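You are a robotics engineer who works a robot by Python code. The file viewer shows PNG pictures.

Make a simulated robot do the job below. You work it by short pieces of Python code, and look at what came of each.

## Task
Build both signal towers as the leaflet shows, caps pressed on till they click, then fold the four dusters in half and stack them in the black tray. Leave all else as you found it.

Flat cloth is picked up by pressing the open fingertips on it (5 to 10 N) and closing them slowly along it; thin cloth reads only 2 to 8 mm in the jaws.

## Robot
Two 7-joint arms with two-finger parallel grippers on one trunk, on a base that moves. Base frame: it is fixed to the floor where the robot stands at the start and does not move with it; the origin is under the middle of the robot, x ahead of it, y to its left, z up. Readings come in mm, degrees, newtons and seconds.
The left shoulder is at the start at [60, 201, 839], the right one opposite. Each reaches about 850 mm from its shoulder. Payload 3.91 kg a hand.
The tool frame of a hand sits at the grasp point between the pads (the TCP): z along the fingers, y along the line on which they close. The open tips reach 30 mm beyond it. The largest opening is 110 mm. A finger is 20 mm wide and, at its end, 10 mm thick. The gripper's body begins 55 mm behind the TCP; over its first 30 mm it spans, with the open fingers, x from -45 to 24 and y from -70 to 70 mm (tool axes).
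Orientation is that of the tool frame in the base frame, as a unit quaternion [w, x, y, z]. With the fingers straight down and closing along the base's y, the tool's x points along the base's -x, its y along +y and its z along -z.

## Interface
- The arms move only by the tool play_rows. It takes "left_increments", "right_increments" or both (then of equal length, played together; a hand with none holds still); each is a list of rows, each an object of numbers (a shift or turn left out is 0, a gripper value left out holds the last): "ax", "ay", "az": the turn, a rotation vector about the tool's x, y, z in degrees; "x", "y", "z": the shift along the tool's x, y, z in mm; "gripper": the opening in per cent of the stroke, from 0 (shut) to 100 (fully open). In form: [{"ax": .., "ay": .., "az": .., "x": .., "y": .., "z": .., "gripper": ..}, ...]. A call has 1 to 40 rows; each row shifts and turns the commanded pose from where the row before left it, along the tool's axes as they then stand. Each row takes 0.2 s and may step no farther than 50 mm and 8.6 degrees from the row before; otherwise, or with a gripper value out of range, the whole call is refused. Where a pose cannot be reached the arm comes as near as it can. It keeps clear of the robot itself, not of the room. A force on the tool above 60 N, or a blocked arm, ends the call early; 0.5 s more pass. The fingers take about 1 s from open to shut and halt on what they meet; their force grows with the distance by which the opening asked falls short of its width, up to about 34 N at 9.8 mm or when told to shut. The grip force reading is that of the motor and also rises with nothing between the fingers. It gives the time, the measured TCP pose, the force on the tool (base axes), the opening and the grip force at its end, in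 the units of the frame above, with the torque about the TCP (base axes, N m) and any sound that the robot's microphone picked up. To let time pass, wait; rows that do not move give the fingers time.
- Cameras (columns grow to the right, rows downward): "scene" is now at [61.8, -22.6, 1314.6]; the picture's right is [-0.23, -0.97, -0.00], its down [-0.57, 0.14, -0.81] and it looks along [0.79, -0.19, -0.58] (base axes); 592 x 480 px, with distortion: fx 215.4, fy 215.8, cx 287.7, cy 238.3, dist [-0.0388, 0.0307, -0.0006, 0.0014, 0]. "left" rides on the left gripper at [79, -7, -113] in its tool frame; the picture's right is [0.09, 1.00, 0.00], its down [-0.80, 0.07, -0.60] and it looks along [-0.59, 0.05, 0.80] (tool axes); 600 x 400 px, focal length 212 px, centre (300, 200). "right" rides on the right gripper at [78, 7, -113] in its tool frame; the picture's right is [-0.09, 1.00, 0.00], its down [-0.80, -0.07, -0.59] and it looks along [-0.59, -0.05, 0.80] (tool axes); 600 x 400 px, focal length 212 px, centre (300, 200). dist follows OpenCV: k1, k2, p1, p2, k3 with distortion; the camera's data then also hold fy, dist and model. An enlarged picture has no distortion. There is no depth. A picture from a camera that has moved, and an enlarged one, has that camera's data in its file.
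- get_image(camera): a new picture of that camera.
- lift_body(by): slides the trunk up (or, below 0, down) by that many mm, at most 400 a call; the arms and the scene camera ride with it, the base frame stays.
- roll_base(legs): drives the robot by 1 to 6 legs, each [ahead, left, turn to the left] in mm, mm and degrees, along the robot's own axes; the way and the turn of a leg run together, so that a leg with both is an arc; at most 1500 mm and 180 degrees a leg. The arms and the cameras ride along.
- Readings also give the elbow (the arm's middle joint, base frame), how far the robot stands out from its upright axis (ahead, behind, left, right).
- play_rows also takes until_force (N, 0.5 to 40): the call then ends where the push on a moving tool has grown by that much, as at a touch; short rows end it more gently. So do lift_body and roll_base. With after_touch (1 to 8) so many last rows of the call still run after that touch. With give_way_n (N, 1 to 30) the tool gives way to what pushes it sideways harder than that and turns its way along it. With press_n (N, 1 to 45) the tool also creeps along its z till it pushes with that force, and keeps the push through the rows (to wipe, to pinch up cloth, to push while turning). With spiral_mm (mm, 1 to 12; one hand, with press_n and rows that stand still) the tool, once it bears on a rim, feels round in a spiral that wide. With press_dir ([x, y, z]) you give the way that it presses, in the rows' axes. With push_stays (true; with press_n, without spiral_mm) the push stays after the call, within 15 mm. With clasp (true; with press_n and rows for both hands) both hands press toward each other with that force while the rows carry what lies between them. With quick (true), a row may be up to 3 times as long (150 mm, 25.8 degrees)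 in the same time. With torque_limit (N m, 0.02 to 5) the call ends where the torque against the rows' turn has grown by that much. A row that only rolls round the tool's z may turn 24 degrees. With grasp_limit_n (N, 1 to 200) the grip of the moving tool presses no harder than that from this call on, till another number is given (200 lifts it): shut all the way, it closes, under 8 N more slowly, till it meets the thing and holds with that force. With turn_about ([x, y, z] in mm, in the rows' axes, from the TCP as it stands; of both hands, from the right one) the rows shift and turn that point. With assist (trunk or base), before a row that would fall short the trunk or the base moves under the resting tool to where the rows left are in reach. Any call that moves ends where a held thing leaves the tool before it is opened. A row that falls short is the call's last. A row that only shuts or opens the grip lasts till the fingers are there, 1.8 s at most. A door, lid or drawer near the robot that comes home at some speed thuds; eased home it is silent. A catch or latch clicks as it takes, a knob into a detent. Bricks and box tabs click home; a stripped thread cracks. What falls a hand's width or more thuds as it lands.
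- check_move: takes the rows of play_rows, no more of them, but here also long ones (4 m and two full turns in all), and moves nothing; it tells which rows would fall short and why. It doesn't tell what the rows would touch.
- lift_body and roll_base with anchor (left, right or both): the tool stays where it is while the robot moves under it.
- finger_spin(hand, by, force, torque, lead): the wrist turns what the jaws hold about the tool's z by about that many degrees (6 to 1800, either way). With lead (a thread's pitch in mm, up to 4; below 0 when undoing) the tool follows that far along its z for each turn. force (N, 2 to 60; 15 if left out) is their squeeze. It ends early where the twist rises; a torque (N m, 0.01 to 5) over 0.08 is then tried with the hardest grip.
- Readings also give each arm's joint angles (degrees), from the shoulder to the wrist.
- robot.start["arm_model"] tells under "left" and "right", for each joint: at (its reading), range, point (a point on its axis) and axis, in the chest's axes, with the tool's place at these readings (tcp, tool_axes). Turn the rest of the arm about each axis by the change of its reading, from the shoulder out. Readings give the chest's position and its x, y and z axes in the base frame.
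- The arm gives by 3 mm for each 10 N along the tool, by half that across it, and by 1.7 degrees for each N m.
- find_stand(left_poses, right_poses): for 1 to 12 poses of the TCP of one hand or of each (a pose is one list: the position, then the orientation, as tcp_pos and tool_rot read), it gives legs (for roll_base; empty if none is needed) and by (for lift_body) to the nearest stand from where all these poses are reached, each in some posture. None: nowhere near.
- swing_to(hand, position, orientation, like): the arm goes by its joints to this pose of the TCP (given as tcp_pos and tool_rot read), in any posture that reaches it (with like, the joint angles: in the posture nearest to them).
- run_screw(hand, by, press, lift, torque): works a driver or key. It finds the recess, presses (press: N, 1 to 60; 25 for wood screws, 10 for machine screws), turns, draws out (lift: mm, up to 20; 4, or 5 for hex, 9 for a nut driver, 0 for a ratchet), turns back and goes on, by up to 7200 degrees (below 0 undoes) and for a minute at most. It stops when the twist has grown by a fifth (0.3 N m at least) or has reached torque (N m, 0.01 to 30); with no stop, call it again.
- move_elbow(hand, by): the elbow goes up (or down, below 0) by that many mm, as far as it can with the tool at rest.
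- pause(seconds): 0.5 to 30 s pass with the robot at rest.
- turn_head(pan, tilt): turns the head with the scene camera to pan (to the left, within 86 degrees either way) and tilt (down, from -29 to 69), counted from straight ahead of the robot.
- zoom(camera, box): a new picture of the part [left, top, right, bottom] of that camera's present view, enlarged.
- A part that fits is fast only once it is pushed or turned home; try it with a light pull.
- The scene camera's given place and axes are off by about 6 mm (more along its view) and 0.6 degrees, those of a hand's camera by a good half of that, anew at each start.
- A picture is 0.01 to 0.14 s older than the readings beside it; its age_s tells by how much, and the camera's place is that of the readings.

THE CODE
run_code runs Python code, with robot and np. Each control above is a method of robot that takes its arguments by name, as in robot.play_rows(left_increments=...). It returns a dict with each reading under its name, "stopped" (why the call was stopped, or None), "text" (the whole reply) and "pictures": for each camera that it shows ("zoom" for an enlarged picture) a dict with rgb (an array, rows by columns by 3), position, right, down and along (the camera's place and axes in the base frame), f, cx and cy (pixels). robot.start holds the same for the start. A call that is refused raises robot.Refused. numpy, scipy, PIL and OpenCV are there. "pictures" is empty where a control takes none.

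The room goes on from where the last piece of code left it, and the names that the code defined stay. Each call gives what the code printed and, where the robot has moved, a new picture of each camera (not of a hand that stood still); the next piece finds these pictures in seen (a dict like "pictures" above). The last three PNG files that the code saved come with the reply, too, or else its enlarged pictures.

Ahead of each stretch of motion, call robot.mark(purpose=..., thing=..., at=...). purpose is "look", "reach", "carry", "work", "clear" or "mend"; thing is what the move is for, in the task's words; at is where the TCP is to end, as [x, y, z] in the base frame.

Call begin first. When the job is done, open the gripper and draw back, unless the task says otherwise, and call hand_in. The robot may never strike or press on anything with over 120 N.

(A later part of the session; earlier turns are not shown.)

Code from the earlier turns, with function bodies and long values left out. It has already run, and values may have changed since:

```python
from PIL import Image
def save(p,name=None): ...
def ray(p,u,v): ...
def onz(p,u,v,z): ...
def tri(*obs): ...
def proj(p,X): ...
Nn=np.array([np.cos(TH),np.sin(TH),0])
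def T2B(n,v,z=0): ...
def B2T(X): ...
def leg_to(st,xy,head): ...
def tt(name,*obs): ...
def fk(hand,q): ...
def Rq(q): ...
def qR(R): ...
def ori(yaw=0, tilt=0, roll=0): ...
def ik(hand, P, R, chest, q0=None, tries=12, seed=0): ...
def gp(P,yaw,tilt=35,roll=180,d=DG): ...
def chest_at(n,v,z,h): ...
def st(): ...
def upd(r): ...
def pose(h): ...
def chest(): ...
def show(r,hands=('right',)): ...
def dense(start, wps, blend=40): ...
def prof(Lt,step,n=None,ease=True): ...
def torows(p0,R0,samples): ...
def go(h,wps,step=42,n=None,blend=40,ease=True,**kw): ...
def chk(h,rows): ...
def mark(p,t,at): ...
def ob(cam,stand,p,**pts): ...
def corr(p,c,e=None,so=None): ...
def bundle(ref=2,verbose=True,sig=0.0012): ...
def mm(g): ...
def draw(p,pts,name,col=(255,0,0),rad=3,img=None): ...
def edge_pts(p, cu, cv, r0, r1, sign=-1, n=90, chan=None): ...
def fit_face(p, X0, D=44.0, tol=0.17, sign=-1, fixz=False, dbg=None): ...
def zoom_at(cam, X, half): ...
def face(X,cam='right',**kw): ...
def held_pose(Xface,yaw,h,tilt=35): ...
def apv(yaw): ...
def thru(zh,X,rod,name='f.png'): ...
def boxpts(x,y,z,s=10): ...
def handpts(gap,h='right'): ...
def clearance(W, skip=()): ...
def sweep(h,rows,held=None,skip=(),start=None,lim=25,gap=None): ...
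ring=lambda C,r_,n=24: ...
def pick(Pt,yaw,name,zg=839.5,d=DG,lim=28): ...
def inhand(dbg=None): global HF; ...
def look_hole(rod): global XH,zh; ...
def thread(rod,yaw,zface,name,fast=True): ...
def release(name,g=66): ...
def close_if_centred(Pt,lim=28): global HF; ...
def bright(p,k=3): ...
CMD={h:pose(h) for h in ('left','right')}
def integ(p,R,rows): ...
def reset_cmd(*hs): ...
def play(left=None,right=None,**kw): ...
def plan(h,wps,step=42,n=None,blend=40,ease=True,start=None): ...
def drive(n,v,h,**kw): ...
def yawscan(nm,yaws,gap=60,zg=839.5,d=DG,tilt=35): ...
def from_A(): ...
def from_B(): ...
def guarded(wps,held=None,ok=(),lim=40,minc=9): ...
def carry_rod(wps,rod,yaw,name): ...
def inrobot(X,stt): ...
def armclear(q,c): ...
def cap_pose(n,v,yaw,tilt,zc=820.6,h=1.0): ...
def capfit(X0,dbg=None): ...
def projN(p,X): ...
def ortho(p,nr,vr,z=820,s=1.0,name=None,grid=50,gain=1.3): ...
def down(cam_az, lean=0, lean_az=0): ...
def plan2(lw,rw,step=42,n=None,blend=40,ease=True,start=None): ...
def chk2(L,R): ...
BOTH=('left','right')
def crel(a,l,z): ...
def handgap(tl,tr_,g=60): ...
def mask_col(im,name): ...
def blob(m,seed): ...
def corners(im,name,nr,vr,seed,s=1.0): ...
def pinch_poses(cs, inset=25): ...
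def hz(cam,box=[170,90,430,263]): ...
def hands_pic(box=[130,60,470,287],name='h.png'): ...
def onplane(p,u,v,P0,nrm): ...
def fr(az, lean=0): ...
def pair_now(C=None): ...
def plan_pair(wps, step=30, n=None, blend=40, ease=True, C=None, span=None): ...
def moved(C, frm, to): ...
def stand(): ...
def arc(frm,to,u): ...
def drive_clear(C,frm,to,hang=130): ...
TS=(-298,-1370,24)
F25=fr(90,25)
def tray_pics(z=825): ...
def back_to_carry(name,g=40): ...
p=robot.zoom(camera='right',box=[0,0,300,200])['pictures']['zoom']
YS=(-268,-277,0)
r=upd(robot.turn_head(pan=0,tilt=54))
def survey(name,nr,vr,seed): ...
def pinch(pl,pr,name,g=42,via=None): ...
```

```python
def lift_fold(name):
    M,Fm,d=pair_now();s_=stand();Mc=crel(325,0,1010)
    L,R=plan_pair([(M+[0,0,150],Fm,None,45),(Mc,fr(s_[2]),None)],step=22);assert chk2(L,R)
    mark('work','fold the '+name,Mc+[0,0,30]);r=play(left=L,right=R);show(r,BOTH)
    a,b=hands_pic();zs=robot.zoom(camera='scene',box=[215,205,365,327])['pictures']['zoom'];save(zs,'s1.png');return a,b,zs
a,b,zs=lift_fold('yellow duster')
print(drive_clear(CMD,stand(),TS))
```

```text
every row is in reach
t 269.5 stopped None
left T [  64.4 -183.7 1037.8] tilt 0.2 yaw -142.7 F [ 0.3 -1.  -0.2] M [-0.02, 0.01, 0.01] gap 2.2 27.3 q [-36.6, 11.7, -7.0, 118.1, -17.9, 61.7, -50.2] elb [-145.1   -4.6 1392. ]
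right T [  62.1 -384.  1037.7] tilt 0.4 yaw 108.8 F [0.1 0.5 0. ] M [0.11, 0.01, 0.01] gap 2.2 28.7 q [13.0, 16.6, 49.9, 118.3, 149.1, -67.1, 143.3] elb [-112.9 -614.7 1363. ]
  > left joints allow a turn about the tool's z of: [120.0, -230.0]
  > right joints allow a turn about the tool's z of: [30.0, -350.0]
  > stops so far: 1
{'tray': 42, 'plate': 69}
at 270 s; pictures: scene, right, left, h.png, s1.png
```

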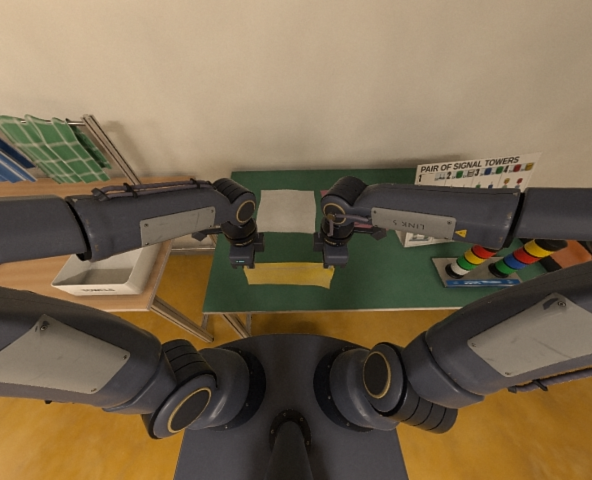

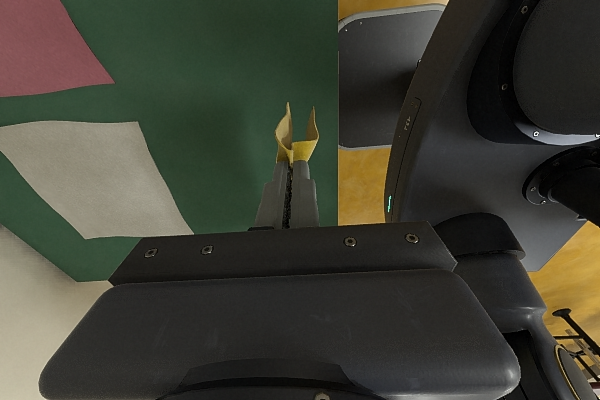

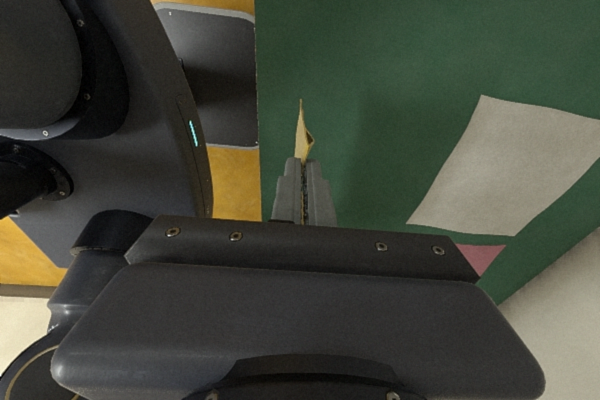

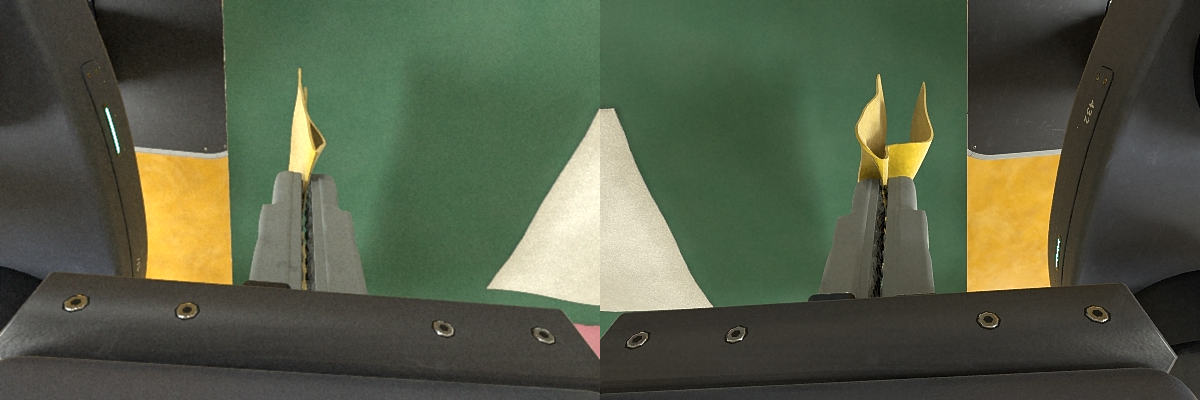

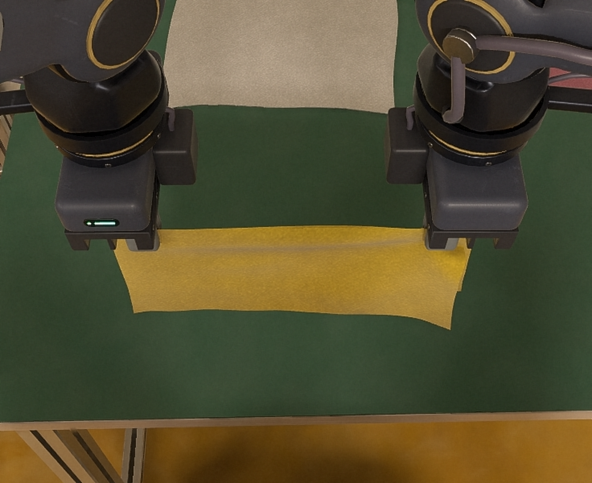

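```python
q=corr(zs,'scene');A_=corr(a,'left');B_=corr(b,'right')
for nm,o in dict(nearL=((q,134,313),(A_,300,68)),nearR=((q,450,329),(B_,323,82)),farR=((q,461,291),(B_,278,74))).items():
    X,e=tri(*o);print(nm,B2T(X),e)
print(B2T(pair_now()[0]))
def to_tray(name,v0=-1216,z0=975):
    mark('carry',name+' to the black tray',T2B(40,-1330,1040))
    r=drive(*TS);print(stand(),r['stopped'],r['left_finger_gap'],r['right_finger_gap']);assert not r['stopped']
    r=upd(robot.turn_head(pan=-8,tilt=54))
    p=robot.zoom(camera='right',box=[0,0,300,200])['pictures']['zoom']
    ortho(corr(p,'right'),(60,450),(-1420,-1130),z=856,s=1.5,name='o.png',gain=2)
    L,R=plan_pair([(T2B(160,-1245,1005),fr(70,10),None,70),(T2B(257,v0,z0),fr(90,25),None)],step=28);assert chk2(L,R)
    mark('carry',name+' into the black tray',T2B(357,v0-13,z0+27));r=play(left=L,right=R);show(r,BOTH)
    hands_pic([100,0,500,267])
to_tray('yellow duster')
```

```text
nearL [  60.2 -157.2  891.3] [0.8, 0.8]
nearR [  40.4 -404.1  896.1] [0.1, 0.1]
farR [  67.4 -414.2  907.1] [0.4, 0.4]
[  63.1 -283.8 1008.7]
(np.float64(-295.7180883226791), np.float64(-1365.5940144269746), 24.0) None 2.2 2.2
every row is in reach
t 281.5 stopped None
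left T [  156.8 -1228.8  1001.6] tilt 25.1 yaw 89.9 F [ 0.4  0.2 -0.4] M [-0.02, -0.04, -0.05] gap 2.2 27.6 q [-55.3, 55.8, -19.3, 75.3, -23.7, 73.6, 26.6] elb [ -114.6 -1231.3  1324. ]
right T [  356.6 -1229.1  1002.6] tilt 25.1 yaw 89.3 F [ 0.1  0.7 -1. ] M [-0.04, 0.11, 0.02] gap 2.2 28.9 q [20.7, 59.4, 55.1, 59.3, 132.5, -70.1, 47.7] elb [  155.2 -1557.2  1193. ]
  > left joints allow a turn about the tool's z of: [220.0, -190.0]
  > right joints allow a turn about the tool's z of: [130.0, -220.0]
  > stops so far: 1
at 282 s; pictures: scene, right, left, o.png, h.png
```

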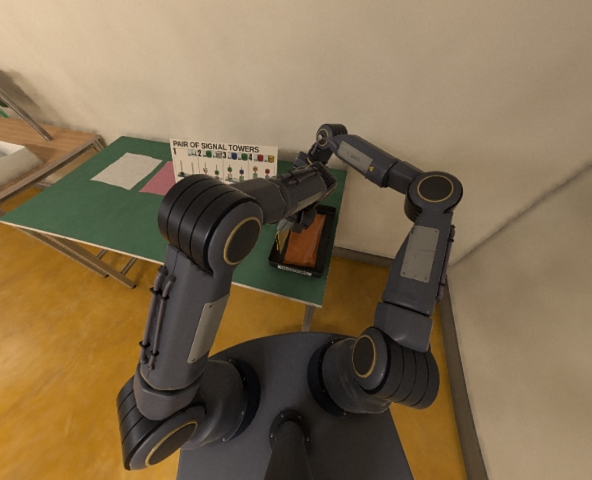

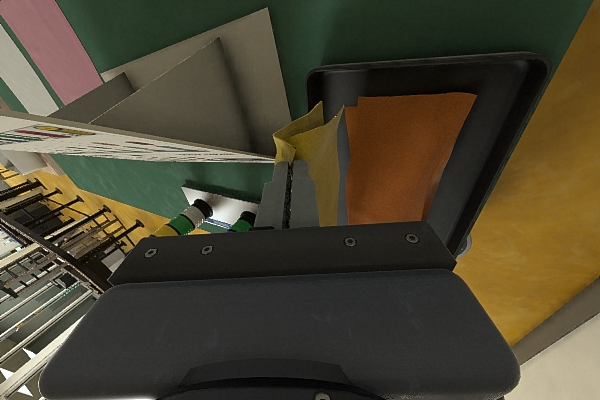

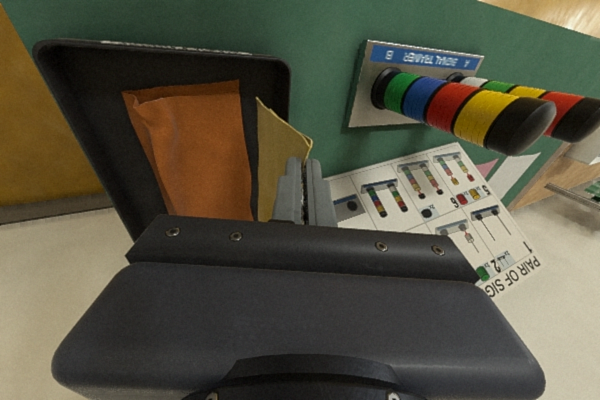

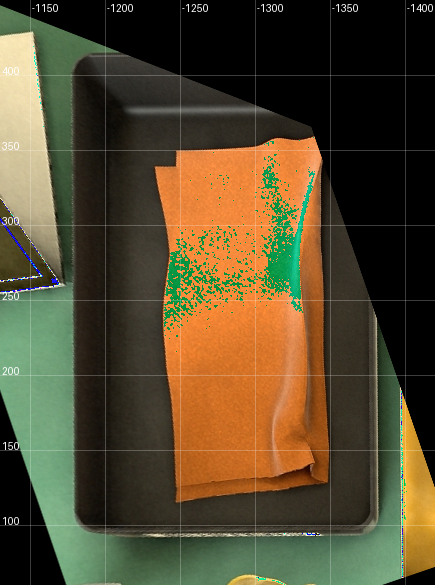

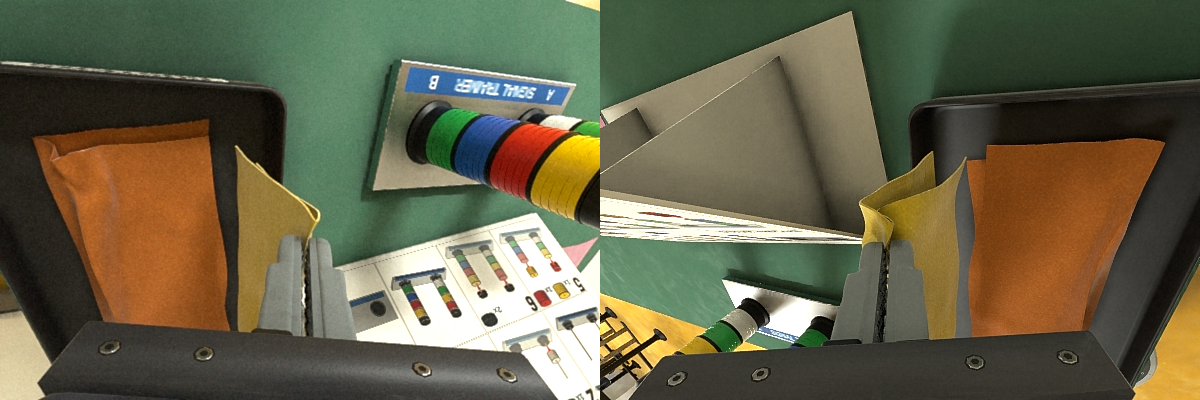

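```python
def lay_down(name,dz,vend=-1328,n0=257,dv0=0):
    L,R=plan_pair([(T2B(n0,-1222+dv0,948+dz*.7),F25,None,15),(T2B(n0,-1284+dv0/2,890+dz*.7),F25,None,40),(T2B(n0,vend,831+dz),F25,None)],step=12)
    mark('carry',name+' into the black tray',T2B(357,vend-13,858+dz));r=play(left=L,right=R);show(r,BOTH)
    hands_pic([150,40,500,273])
lay_down('yellow duster',9)
```

```text
t 286.1 stopped None
left T [  157.4 -1340.4   867.1] tilt 25.1 yaw 89.9 F [ 0.1  0.3 -0.1] M [-0.03, -0.03, -0.06] gap 2.2 27.9 q [-59.8, 77.0, -15.4, 65.7, -20.0, 68.0, 38.9] elb [  -71.8 -1311.1  1236. ]
right T [  356.5 -1340.8   867.9] tilt 25.0 yaw 89.6 F [ 0.5  0.6 -0.8] M [-0.02, 0.1, 0.01] gap 2.2 28.7 q [40.1, 63.3, 52.8, 73.8, 129.2, -56.3, 38.7] elb [  149.9 -1646.9  1143. ]
  > left joints allow a turn about the tool's z of: [230.0, -160.0]
  > right joints allow a turn about the tool's z of: [150.0, -220.0]
  > stops so far: 1
at 286 s; pictures: scene, right, left, h.png
```

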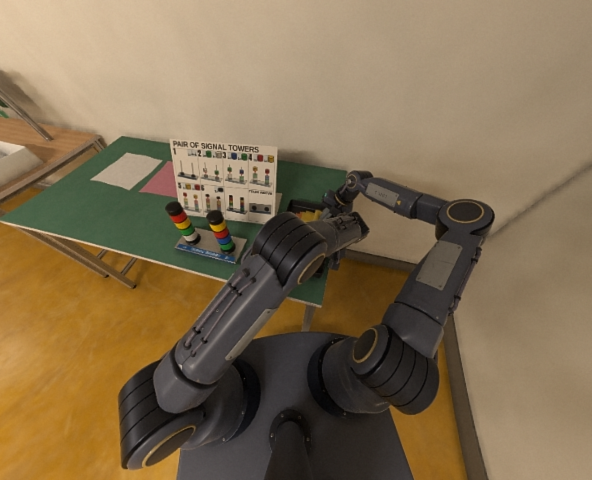

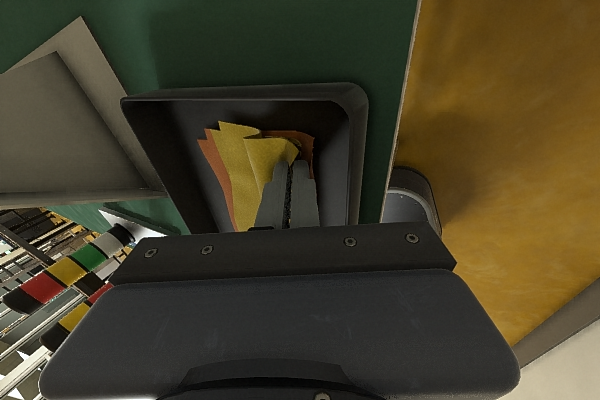

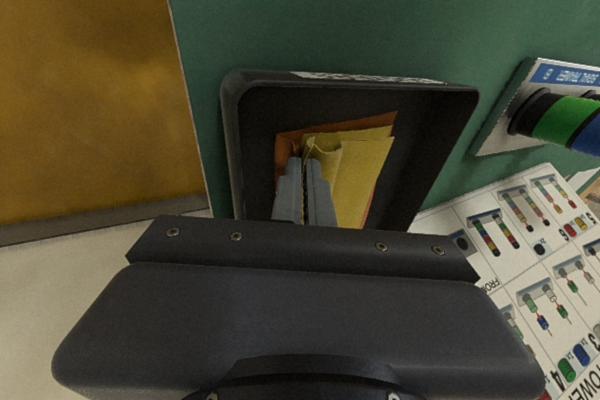

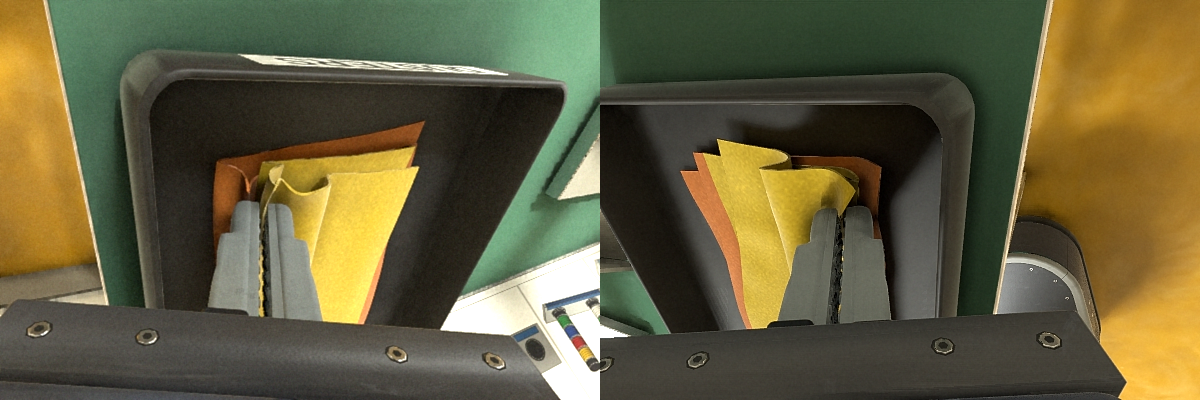

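```python
L,R=plan_pair([(T2B(257,-1344,846),F25,None)],n=3)
mark('carry','yellow duster into the black tray',T2B(357,-1357,873));r=play(left=L,right=R);show(r,BOTH)
hands_pic([150,40,500,273]);
```

```text
t 287.1 stopped None
left T [  156.9 -1357.    872.8] tilt 25.0 yaw 89.7 F [ 0.2  0.1 -0.5] M [-0.01, -0.03, -0.05] gap 2.2 27.6 q [-60.8, 77.8, -14.8, 63.1, -19.4, 70.4, 39.4] elb [  -73.6 -1317.9  1233. ]
right T [  356.5 -1356.5   874. ] tilt 25.1 yaw 89.6 F [ 0.1  0.8 -1. ] M [-0.04, 0.09, 0.02] gap 2.2 28.8 q [42.2, 62.0, 53.7, 74.7, 130.0, -57.1, 37.2] elb [  143.9 -1657.7  1148. ]
  > left joints allow a turn about the tool's z of: [230.0, -160.0]
  > right joints allow a turn about the tool's z of: [150.0, -210.0]
  > stops so far: 1
at 287 s; pictures: scene, right, left, h.png
```

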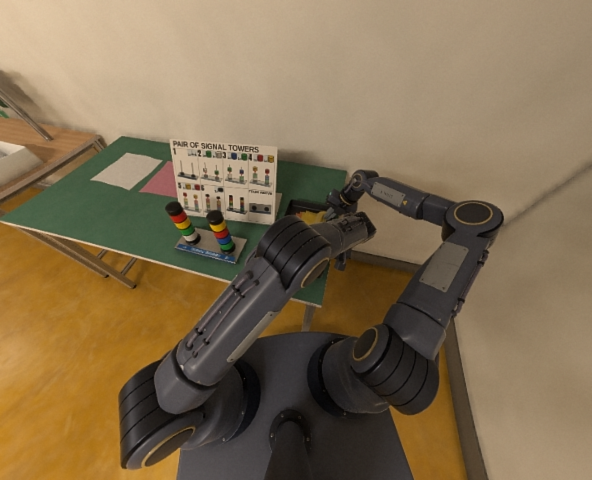

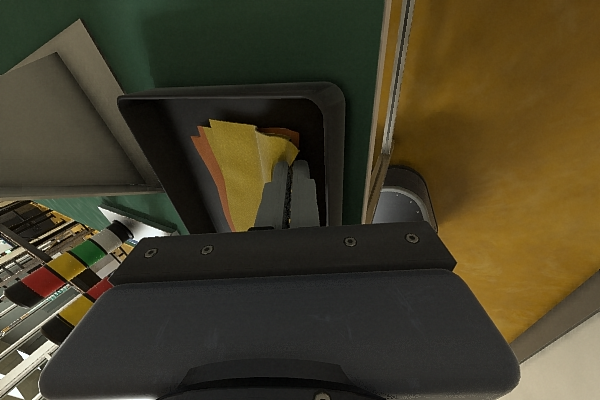

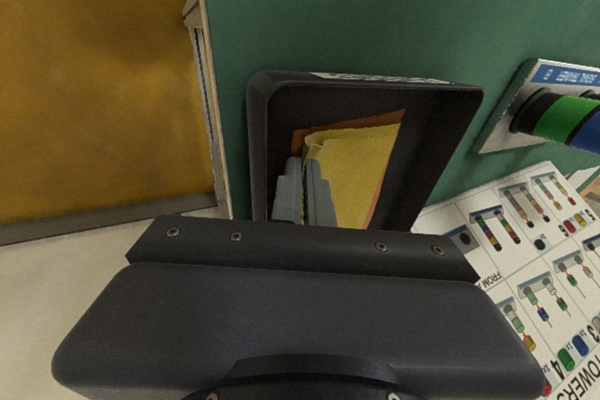

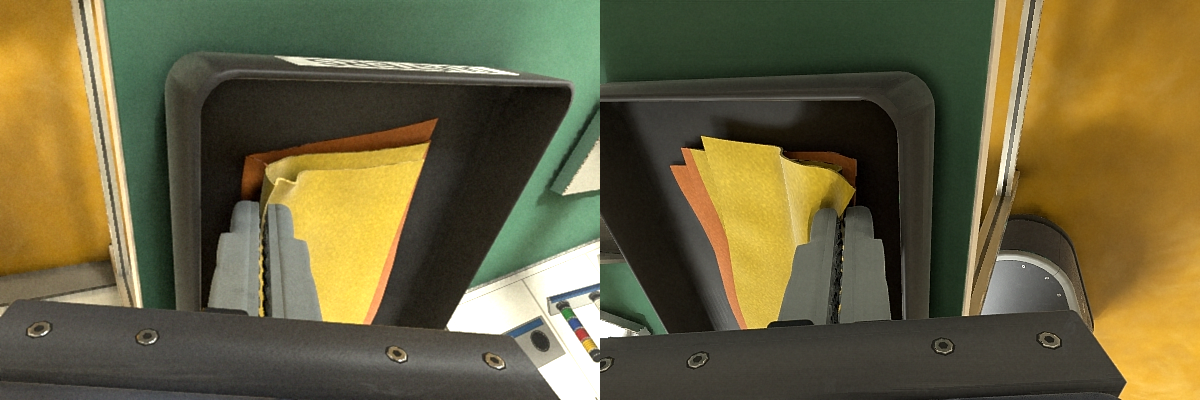

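```python
def let_go(name,g=15):
    M,Fm,d=pair_now();mark('clear',name,M+F25[:,2]*130+Nn*100)
    r=play(left=[{'gripper':mm(g)}],right=[{'gripper':mm(g)}]);show(r,BOTH)
    L,R=plan_pair([(M+F25[:,2]*90,F25,None)],step=20)
    r=play(left=L,right=R);hands_pic([150,40,500,273]);tray_pics(z=830)
let_go('yellow duster')
```

```text
t 292.6 stopped None
left T [  157.  -1356.7   872.9] tilt 25.0 yaw 89.9 F [-0.1  0.1 -0.4] M [-0.0, -0.01, -0.01] gap 15.1 0.0 q [-60.8, 77.8, -14.8, 63.1, -19.4, 70.5, 39.4] elb [  -73.6 -1317.9  1233. ]
right T [  356.6 -1356.4   873.8] tilt 25.0 yaw 89.9 F [ 0.6  0.7 -1.2] M [-0.01, 0.09, 0.02] gap 15.1 0.0 q [42.1, 62.0, 53.7, 74.5, 130.0, -57.2, 37.2] elb [  143.9 -1657.7  1147. ]
  > left joints allow a turn about the tool's z of: [230.0, -160.0]
  > right joints allow a turn about the tool's z of: [150.0, -210.0]
  > stops so far: 1
at 294 s; pictures: scene, right, left, h.png, t.png
```

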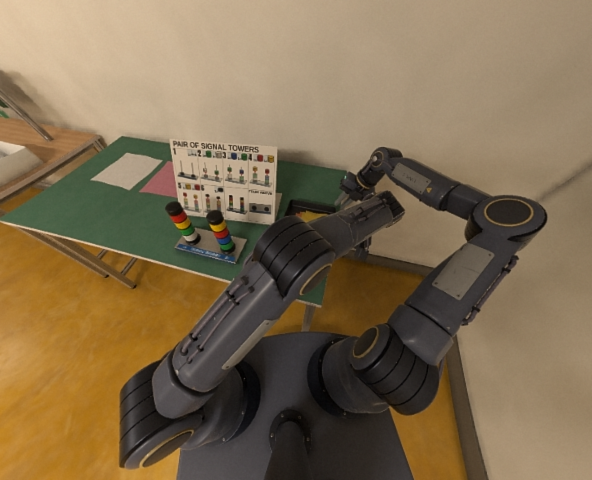

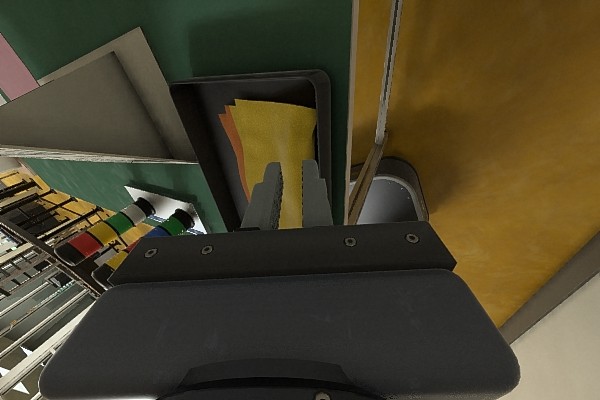

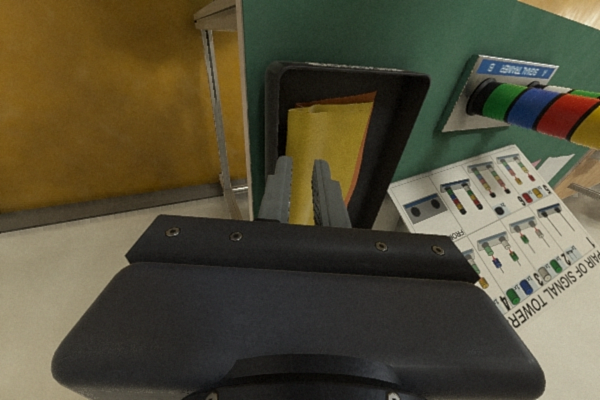

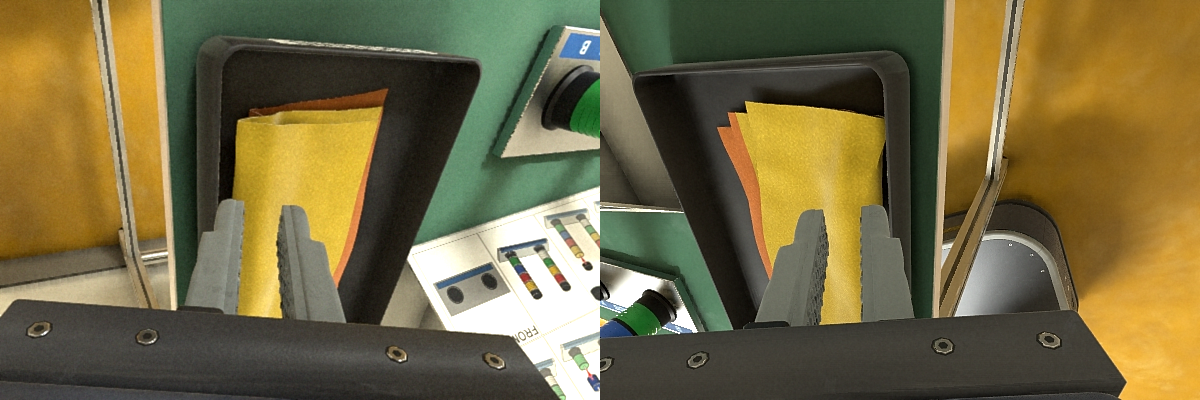

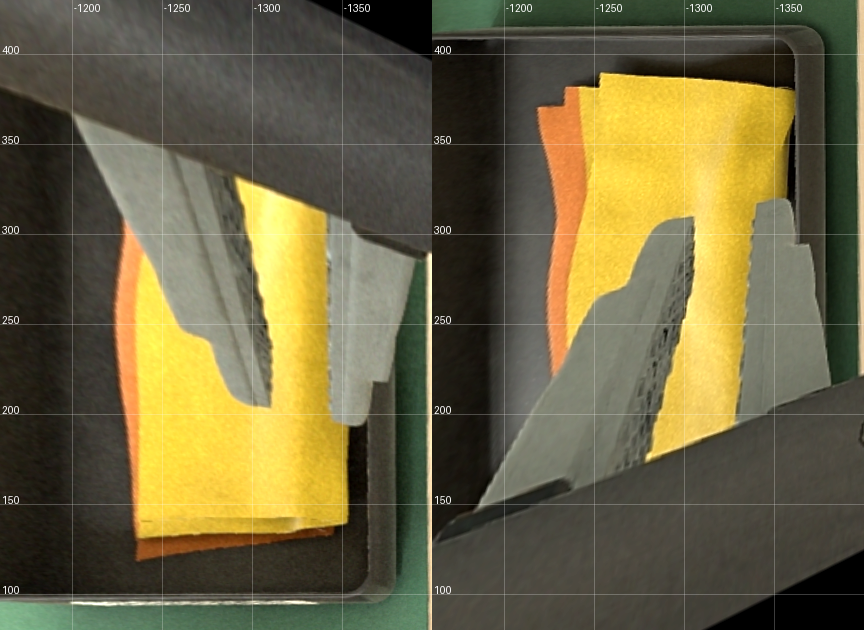

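```python
back_to_carry('white duster',42)
p=robot.zoom(camera='right',box=[0,0,300,200])['pictures']['zoom'];save(bright(p,1.5),'r.png')
WS=(-240,-280,0);print(drive_clear(CMD,stand(),WS,hang=0))
mark('reach','white duster',T2B(110,-380,1091))
r=drive(*WS);print(stand(),r['stopped'])
r=upd(robot.turn_head(pan=0,tilt=54))
survey('white',(250,620),(-470,-100),(440,-275))
```

```text
every row is in reach
12 rows; near: {}
12 rows; near: {}
t 298.0 stopped None
left T [  -12.4 -1132.9  1092.2] tilt 0.2 yaw -130.5 F [ 0.3 -0.2 -0.2] M [0.02, 0.04, 0.0] gap 42.3 0.0 q [-33.4, 11.4, -2.7, 107.2, -17.3, 72.8, -52.6] elb [ -303.6 -1063.7  1390. ]
right T [   68.3 -1316.8  1091.5] tilt 0.3 yaw -85.3 F [ 0.2 -0.5  0.3] M [0.06, 0.03, -0.01] gap 42.3 0.0 q [13.6, 16.5, 52.8, 107.7, 150.7, -78.0, 139.7] elb [  -18.1 -1609.1  1363. ]
  > left joints allow a turn about the tool's z of: [120.0, -230.0]
  > right joints allow a turn about the tool's z of: [30.0, -340.0]
  > stops so far: 1
{'rodA': 69, 'twA': 48, 'twB': 49}
(np.float64(-247.91268821643263), np.float64(-265.68859407453283), -0.09999999999999964) None
scene [[317.0, -139.0], [307.0, -392.0], [558.0, -403.0], [571.0, -156.0]] [ 442.4 -272.2] 60444
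right [[317.0, -144.0], [307.0, -393.0], [555.0, -405.0], [567.0, -159.0]] [ 439.5 -278.1] 62631
left [[253.0, -104.0], [308.0, -407.0], [556.0, -406.0], [568.0, -158.0]] [ 404.8 -261.5] 85396
at 305 s; pictures: scene, right, left, r.png, o.png
```

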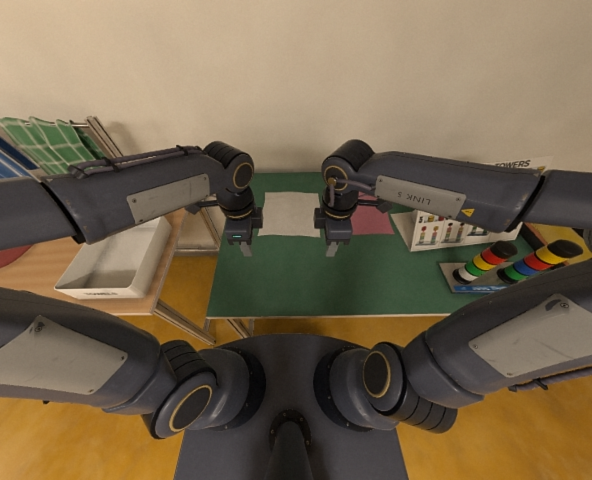

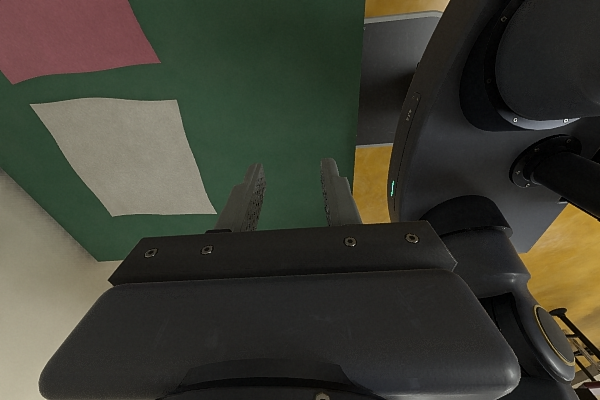

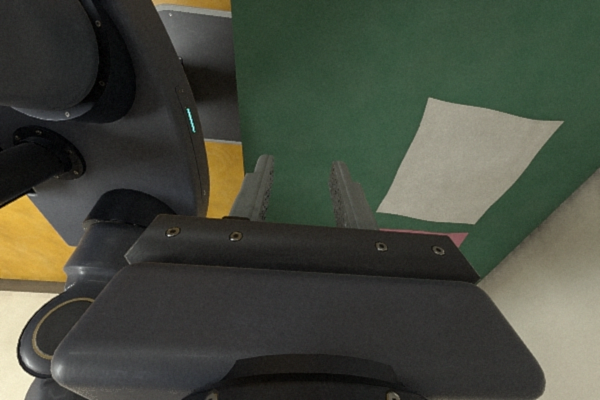

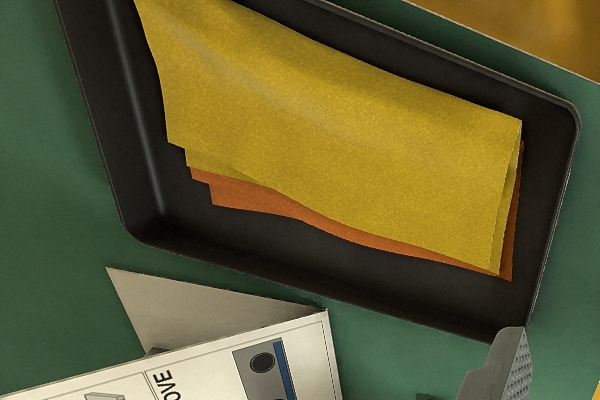

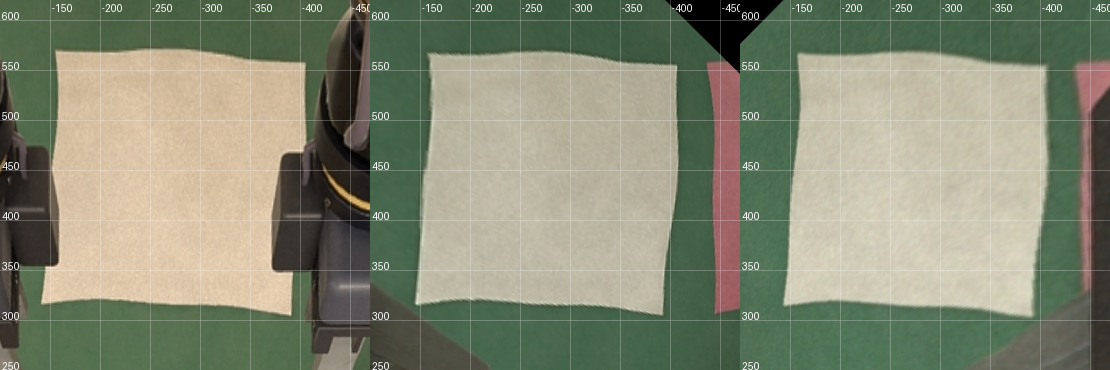

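```python
pinch((442.3,-177),(433,-377),'white duster')
```

```text
every row is in reach
14 rows; near: {}
t 309.8 stopped None
left T [ 442.7 -176.7  851.5] tilt 0.4 yaw 17.9 F [0.1 0.3 9.2] M [0.14, 0.15, -0.02] gap 42.3 0.0 q [-9.9, 82.7, -3.4, 24.0, -17.0, 76.8, -78.5] elb [ 143.8 -104.8 1127. ]
right T [ 432.8 -376.9  851.5] tilt 0.3 yaw -117.3 F [-1.4 -0.5  7.2] M [0.02, -0.01, 0.01] gap 42.3 0.1 q [0.7, 80.8, 33.4, 32.0, 125.6, -79.3, 114.5] elb [ 146.2 -489.5 1116. ]
  > left joints allow a turn about the tool's z of: [90.0, -260.0]
  > right joints allow a turn about the tool's z of: [60.0, -290.0]
  > stops so far: 1
t 312.0 stopped stopped in row 3 (left hand): the held thing left the tool; the commanded pose is now the measured one
left T [ 443.4 -177.   851.8] tilt 0.1 yaw 36.2 F [-0.3 -0.1  0.7] M [0.08, 0.01, 0.01] gap 30.1 0.1 q [-9.9, 82.6, -3.4, 23.9, -17.0, 77.2, -78.9] elb [ 143.8 -104.8 1127. ]
right T [ 433.5 -376.7  851.8] tilt 0.3 yaw -117.3 F [-0.3 -0.7  1. ] M [0.05, -0.0, -0.01] gap 31.3 0.0 q [0.7, 80.5, 33.4, 32.4, 125.5, -79.3, 114.7] elb [ 146.  -490.5 1117. ]
  > left joints allow a turn about the tool's z of: [90.0, -260.0]
  > right joints allow a turn about the tool's z of: [60.0, -290.0]
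  > stops so far: 1
  > stopped in row 3 (left hand): the held thing left the tool; the commanded pose is now the measured one
at 312 s; pictures: scene, right, left, h.png, s0.png
```

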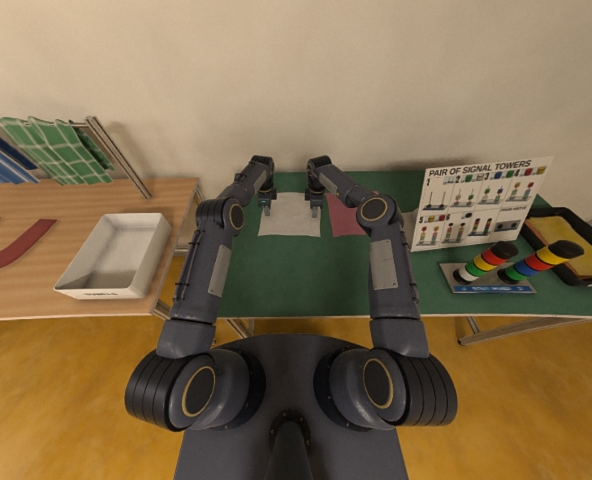

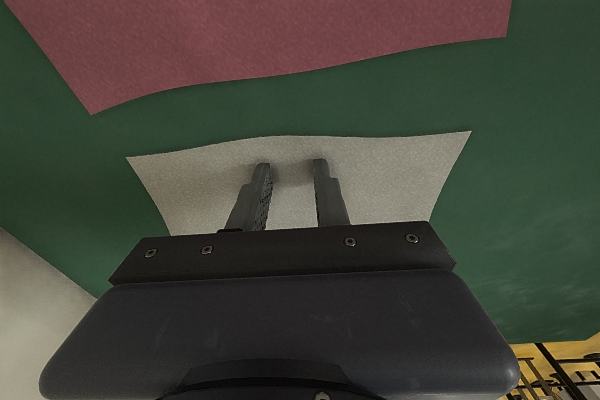

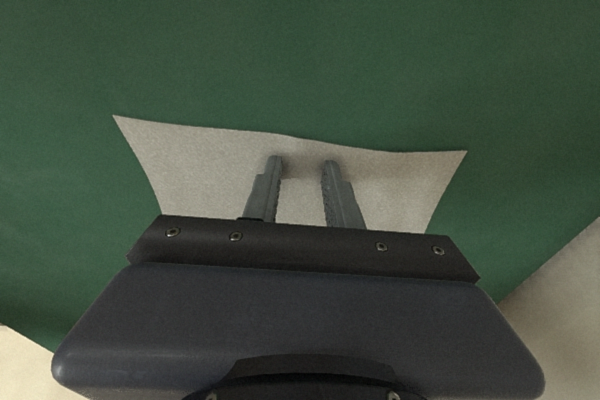

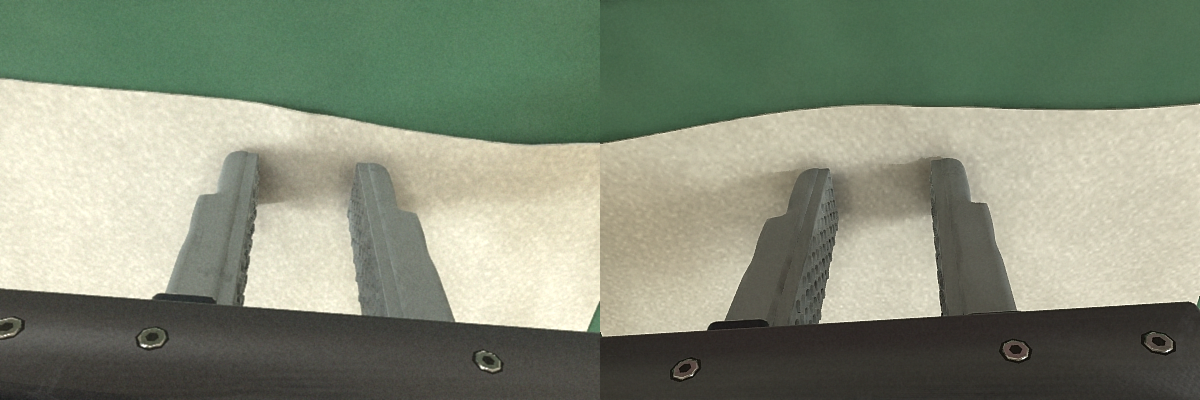

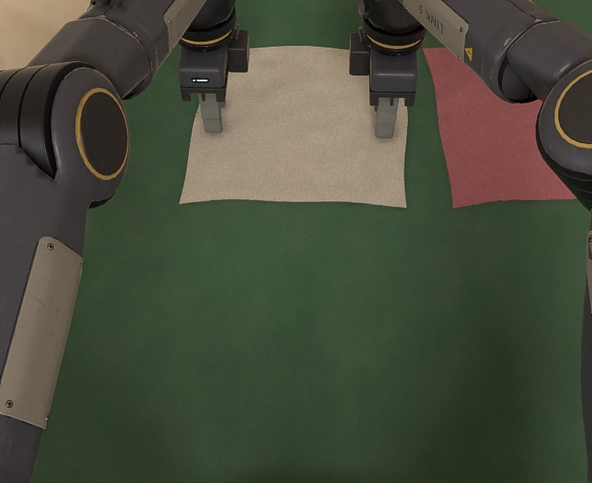

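```python
mark('mend','pinch up the white duster',pose('right')[0])
r=play(left=[{'gripper':mm(42)}],right=[{'gripper':mm(42)}])
r=play(left=[{'z':0}]*3,right=[{'z':0}]*3,press_n=7.5);show(r,BOTH)
mark('work','pinch up the white duster',pose('right')[0])
def close_on_cloth(g=42):
    CL=[{'z':0.02,'gripper':mm(x)} for x in np.arange(g-3.6,3,-3.6)]+[{'z':0.02,'gripper':0},{'gripper':0},{'z':0}]
    r=play(left=CL,right=CL,press_n=7.5);show(r,BOTH);reset_cmd()
    hands_pic([170,90,430,263]);save(robot.zoom(camera='scene',box=[215,170,365,292])['pictures']['zoom'],'s0.png')
close_on_cloth()
```

```text
t 313.5 stopped None
left T [ 443.1 -177.1  851.6] tilt 0.2 yaw 36.2 F [ 1.  -1.2  6.6] M [0.05, 0.07, 0.01] gap 41.7 0.0 q [-9.9, 82.7, -3.4, 23.9, -17.0, 77.0, -78.9] elb [ 143.8 -104.8 1127. ]
right T [ 433.7 -376.8  851.5] tilt 0.2 yaw -98.8 F [1.2 0.2 7.9] M [0.01, 0.07, 0.01] gap 42.0 0.0 q [0.7, 80.8, 33.4, 32.1, 125.5, -79.2, 114.6] elb [ 146.  -490.5 1117. ]
  > left joints allow a turn about the tool's z of: [90.0, -260.0]
  > right joints allow a turn about the tool's z of: [60.0, -290.0]
  > stops so far: 1
t 323.7 stopped None
left T [ 442.8 -177.   851.5] tilt 0.4 yaw 17.7 F [-1.3 -1.4  6.6] M [0.09, 0.06, 0.01] gap 3.8 2.9 q [-9.9, 82.7, -3.4, 23.9, -17.0, 76.9, -78.8] elb [ 143.8 -104.8 1127. ]
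right T [ 433.  -376.4  851.5] tilt 0.2 yaw -53.8 F [-1.9 -0.5  8.4] M [-0.0, 0.06, -0.01] gap 2.9 5.0 q [0.7, 80.8, 33.6, 32.1, 125.3, -79.2, 114.7] elb [ 146.  -490.5 1116. ]
  > left joints allow a turn about the tool's z of: [90.0, -260.0]
  > right joints allow a turn about the tool's z of: [60.0, -290.0]
  > stops so far: 1
at 324 s; pictures: scene, right, left, h.png, s0.png
```

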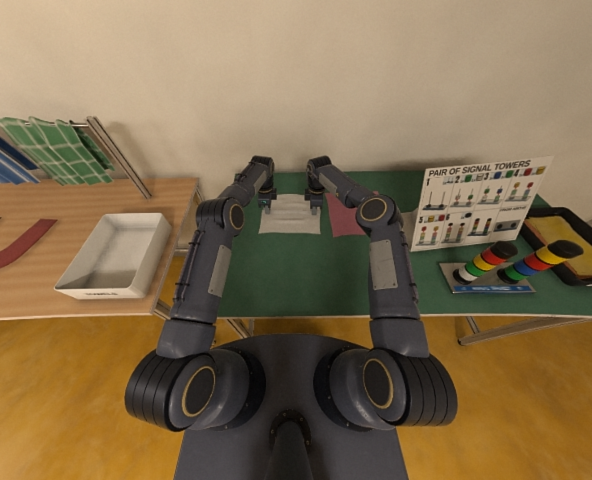

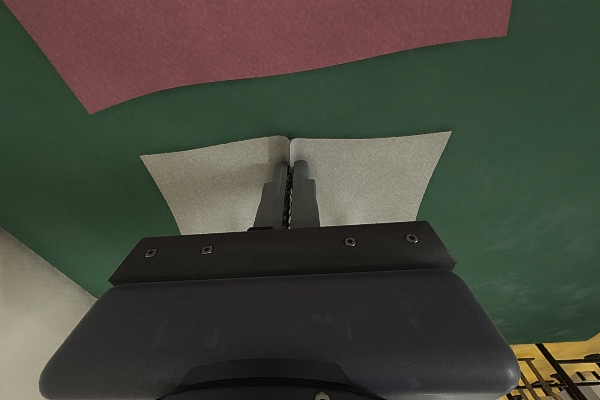

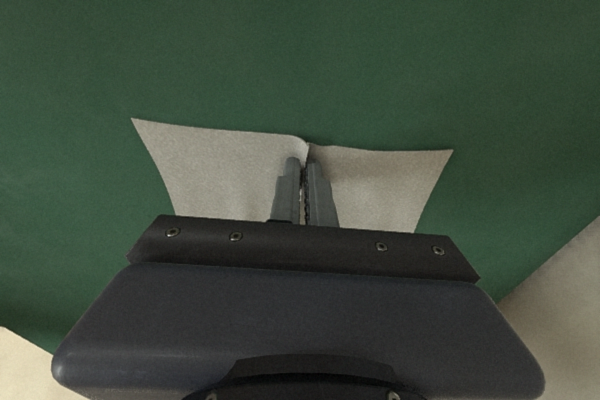

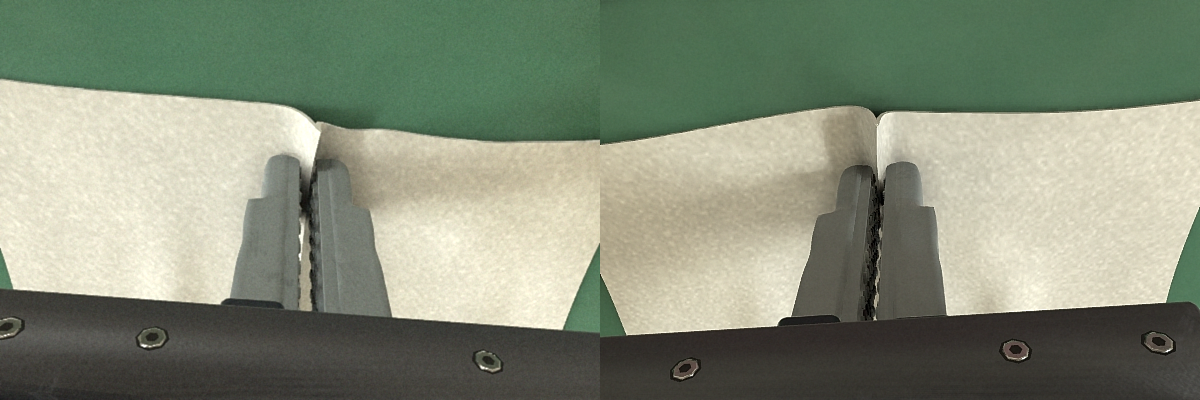

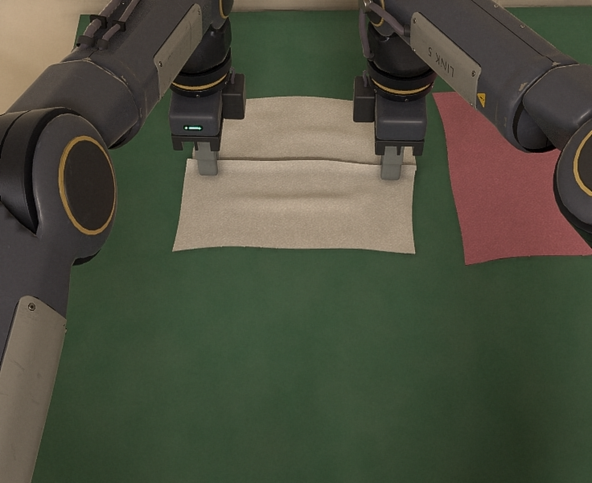

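```python
r=play(left=[{'gripper':0}],right=[{'gripper':0}],grasp_limit_n=30);show(r,BOTH)
```

```text
t 324.4 stopped None
left T [ 442.3 -177.   851.5] tilt 0.4 yaw 17.7 F [-0.  -1.2  7. ] M [0.06, 0.04, 0.01] gap 2.1 34.1 q [-9.9, 82.4, -3.4, 24.6, -17.0, 76.5, -78.7] elb [ 144.  -103.8 1129. ]
right T [ 433.  -376.4  851.5] tilt 0.2 yaw -98.8 F [-2.  -0.6  8.2] M [0.0, 0.05, -0.02] gap 2.2 34.2 q [0.7, 80.8, 33.6, 32.0, 125.3, -79.3, 114.7] elb [ 146.3 -489.5 1116. ]
  > left joints allow a turn about the tool's z of: [90.0, -260.0]
  > right joints allow a turn about the tool's z of: [60.0, -290.0]
  > stops so far: 1
at 324 s; pictures: scene
```

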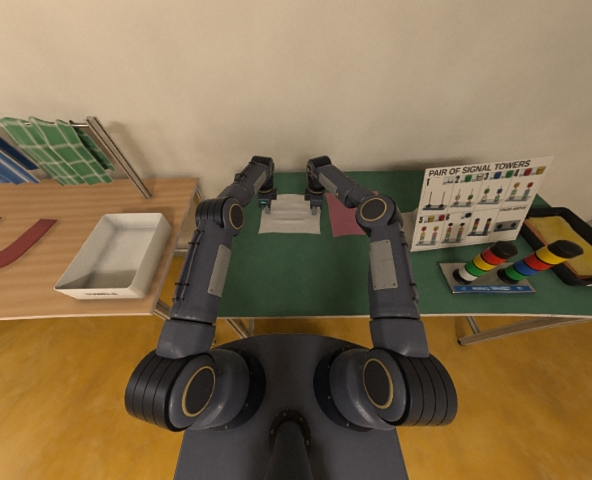

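```python
def lift_fold(name,back=0):
    M,Fm,d=pair_now();s_=stand();Mc=crel(325,0,1010)
    L,R=plan_pair([(M+[0,0,75]-Nn*back*.15,Fm,None,30),(M+[0,0,155]-Nn*back,Fm,None,40),(Mc,fr(s_[2]),None)],step=24);assert chk2(L,R)
    mark('work','fold the '+name,Mc+[0,0,30]);r=play(left=L,right=R);show(r,BOTH)
    a,b=hands_pic();zs=robot.zoom(camera='scene',box=[215,205,365,327])['pictures']['zoom'];save(zs,'s1.png');return a,b,zs
a,b,zs=lift_fold('white duster',45)
print(drive_clear(CMD,stand(),TS))
```

```text
every row is in reach
t 329.3 stopped None
left T [  80.6 -165.5 1036.2] tilt 0.3 yaw -142.6 F [ 0.3 -0.7 -0.1] M [-0.02, 0.04, -0.02] gap 2.1 33.7 q [-30.4, 11.8, -0.5, 118.3, -19.3, 61.7, -49.2] elb [-126.1   16.2 1390. ]
right T [  80.  -366.2 1036.3] tilt 0.2 yaw -142.6 F [ 0.1  0.3 -0.2] M [0.09, 0.01, -0.01] gap 2.2 33.9 q [14.1, 17.8, 51.8, 118.3, 147.7, -67.7, 145.1] elb [ -86.8 -602.1 1361. ]
  > left joints allow a turn about the tool's z of: [130.0, -230.0]
  > right joints allow a turn about the tool's z of: [30.0, -350.0]
  > stops so far: 1
{'twA': 69, 'tray': 41, 'plate': 64}
at 330 s; pictures: scene, right, left, h.png, s1.png
```

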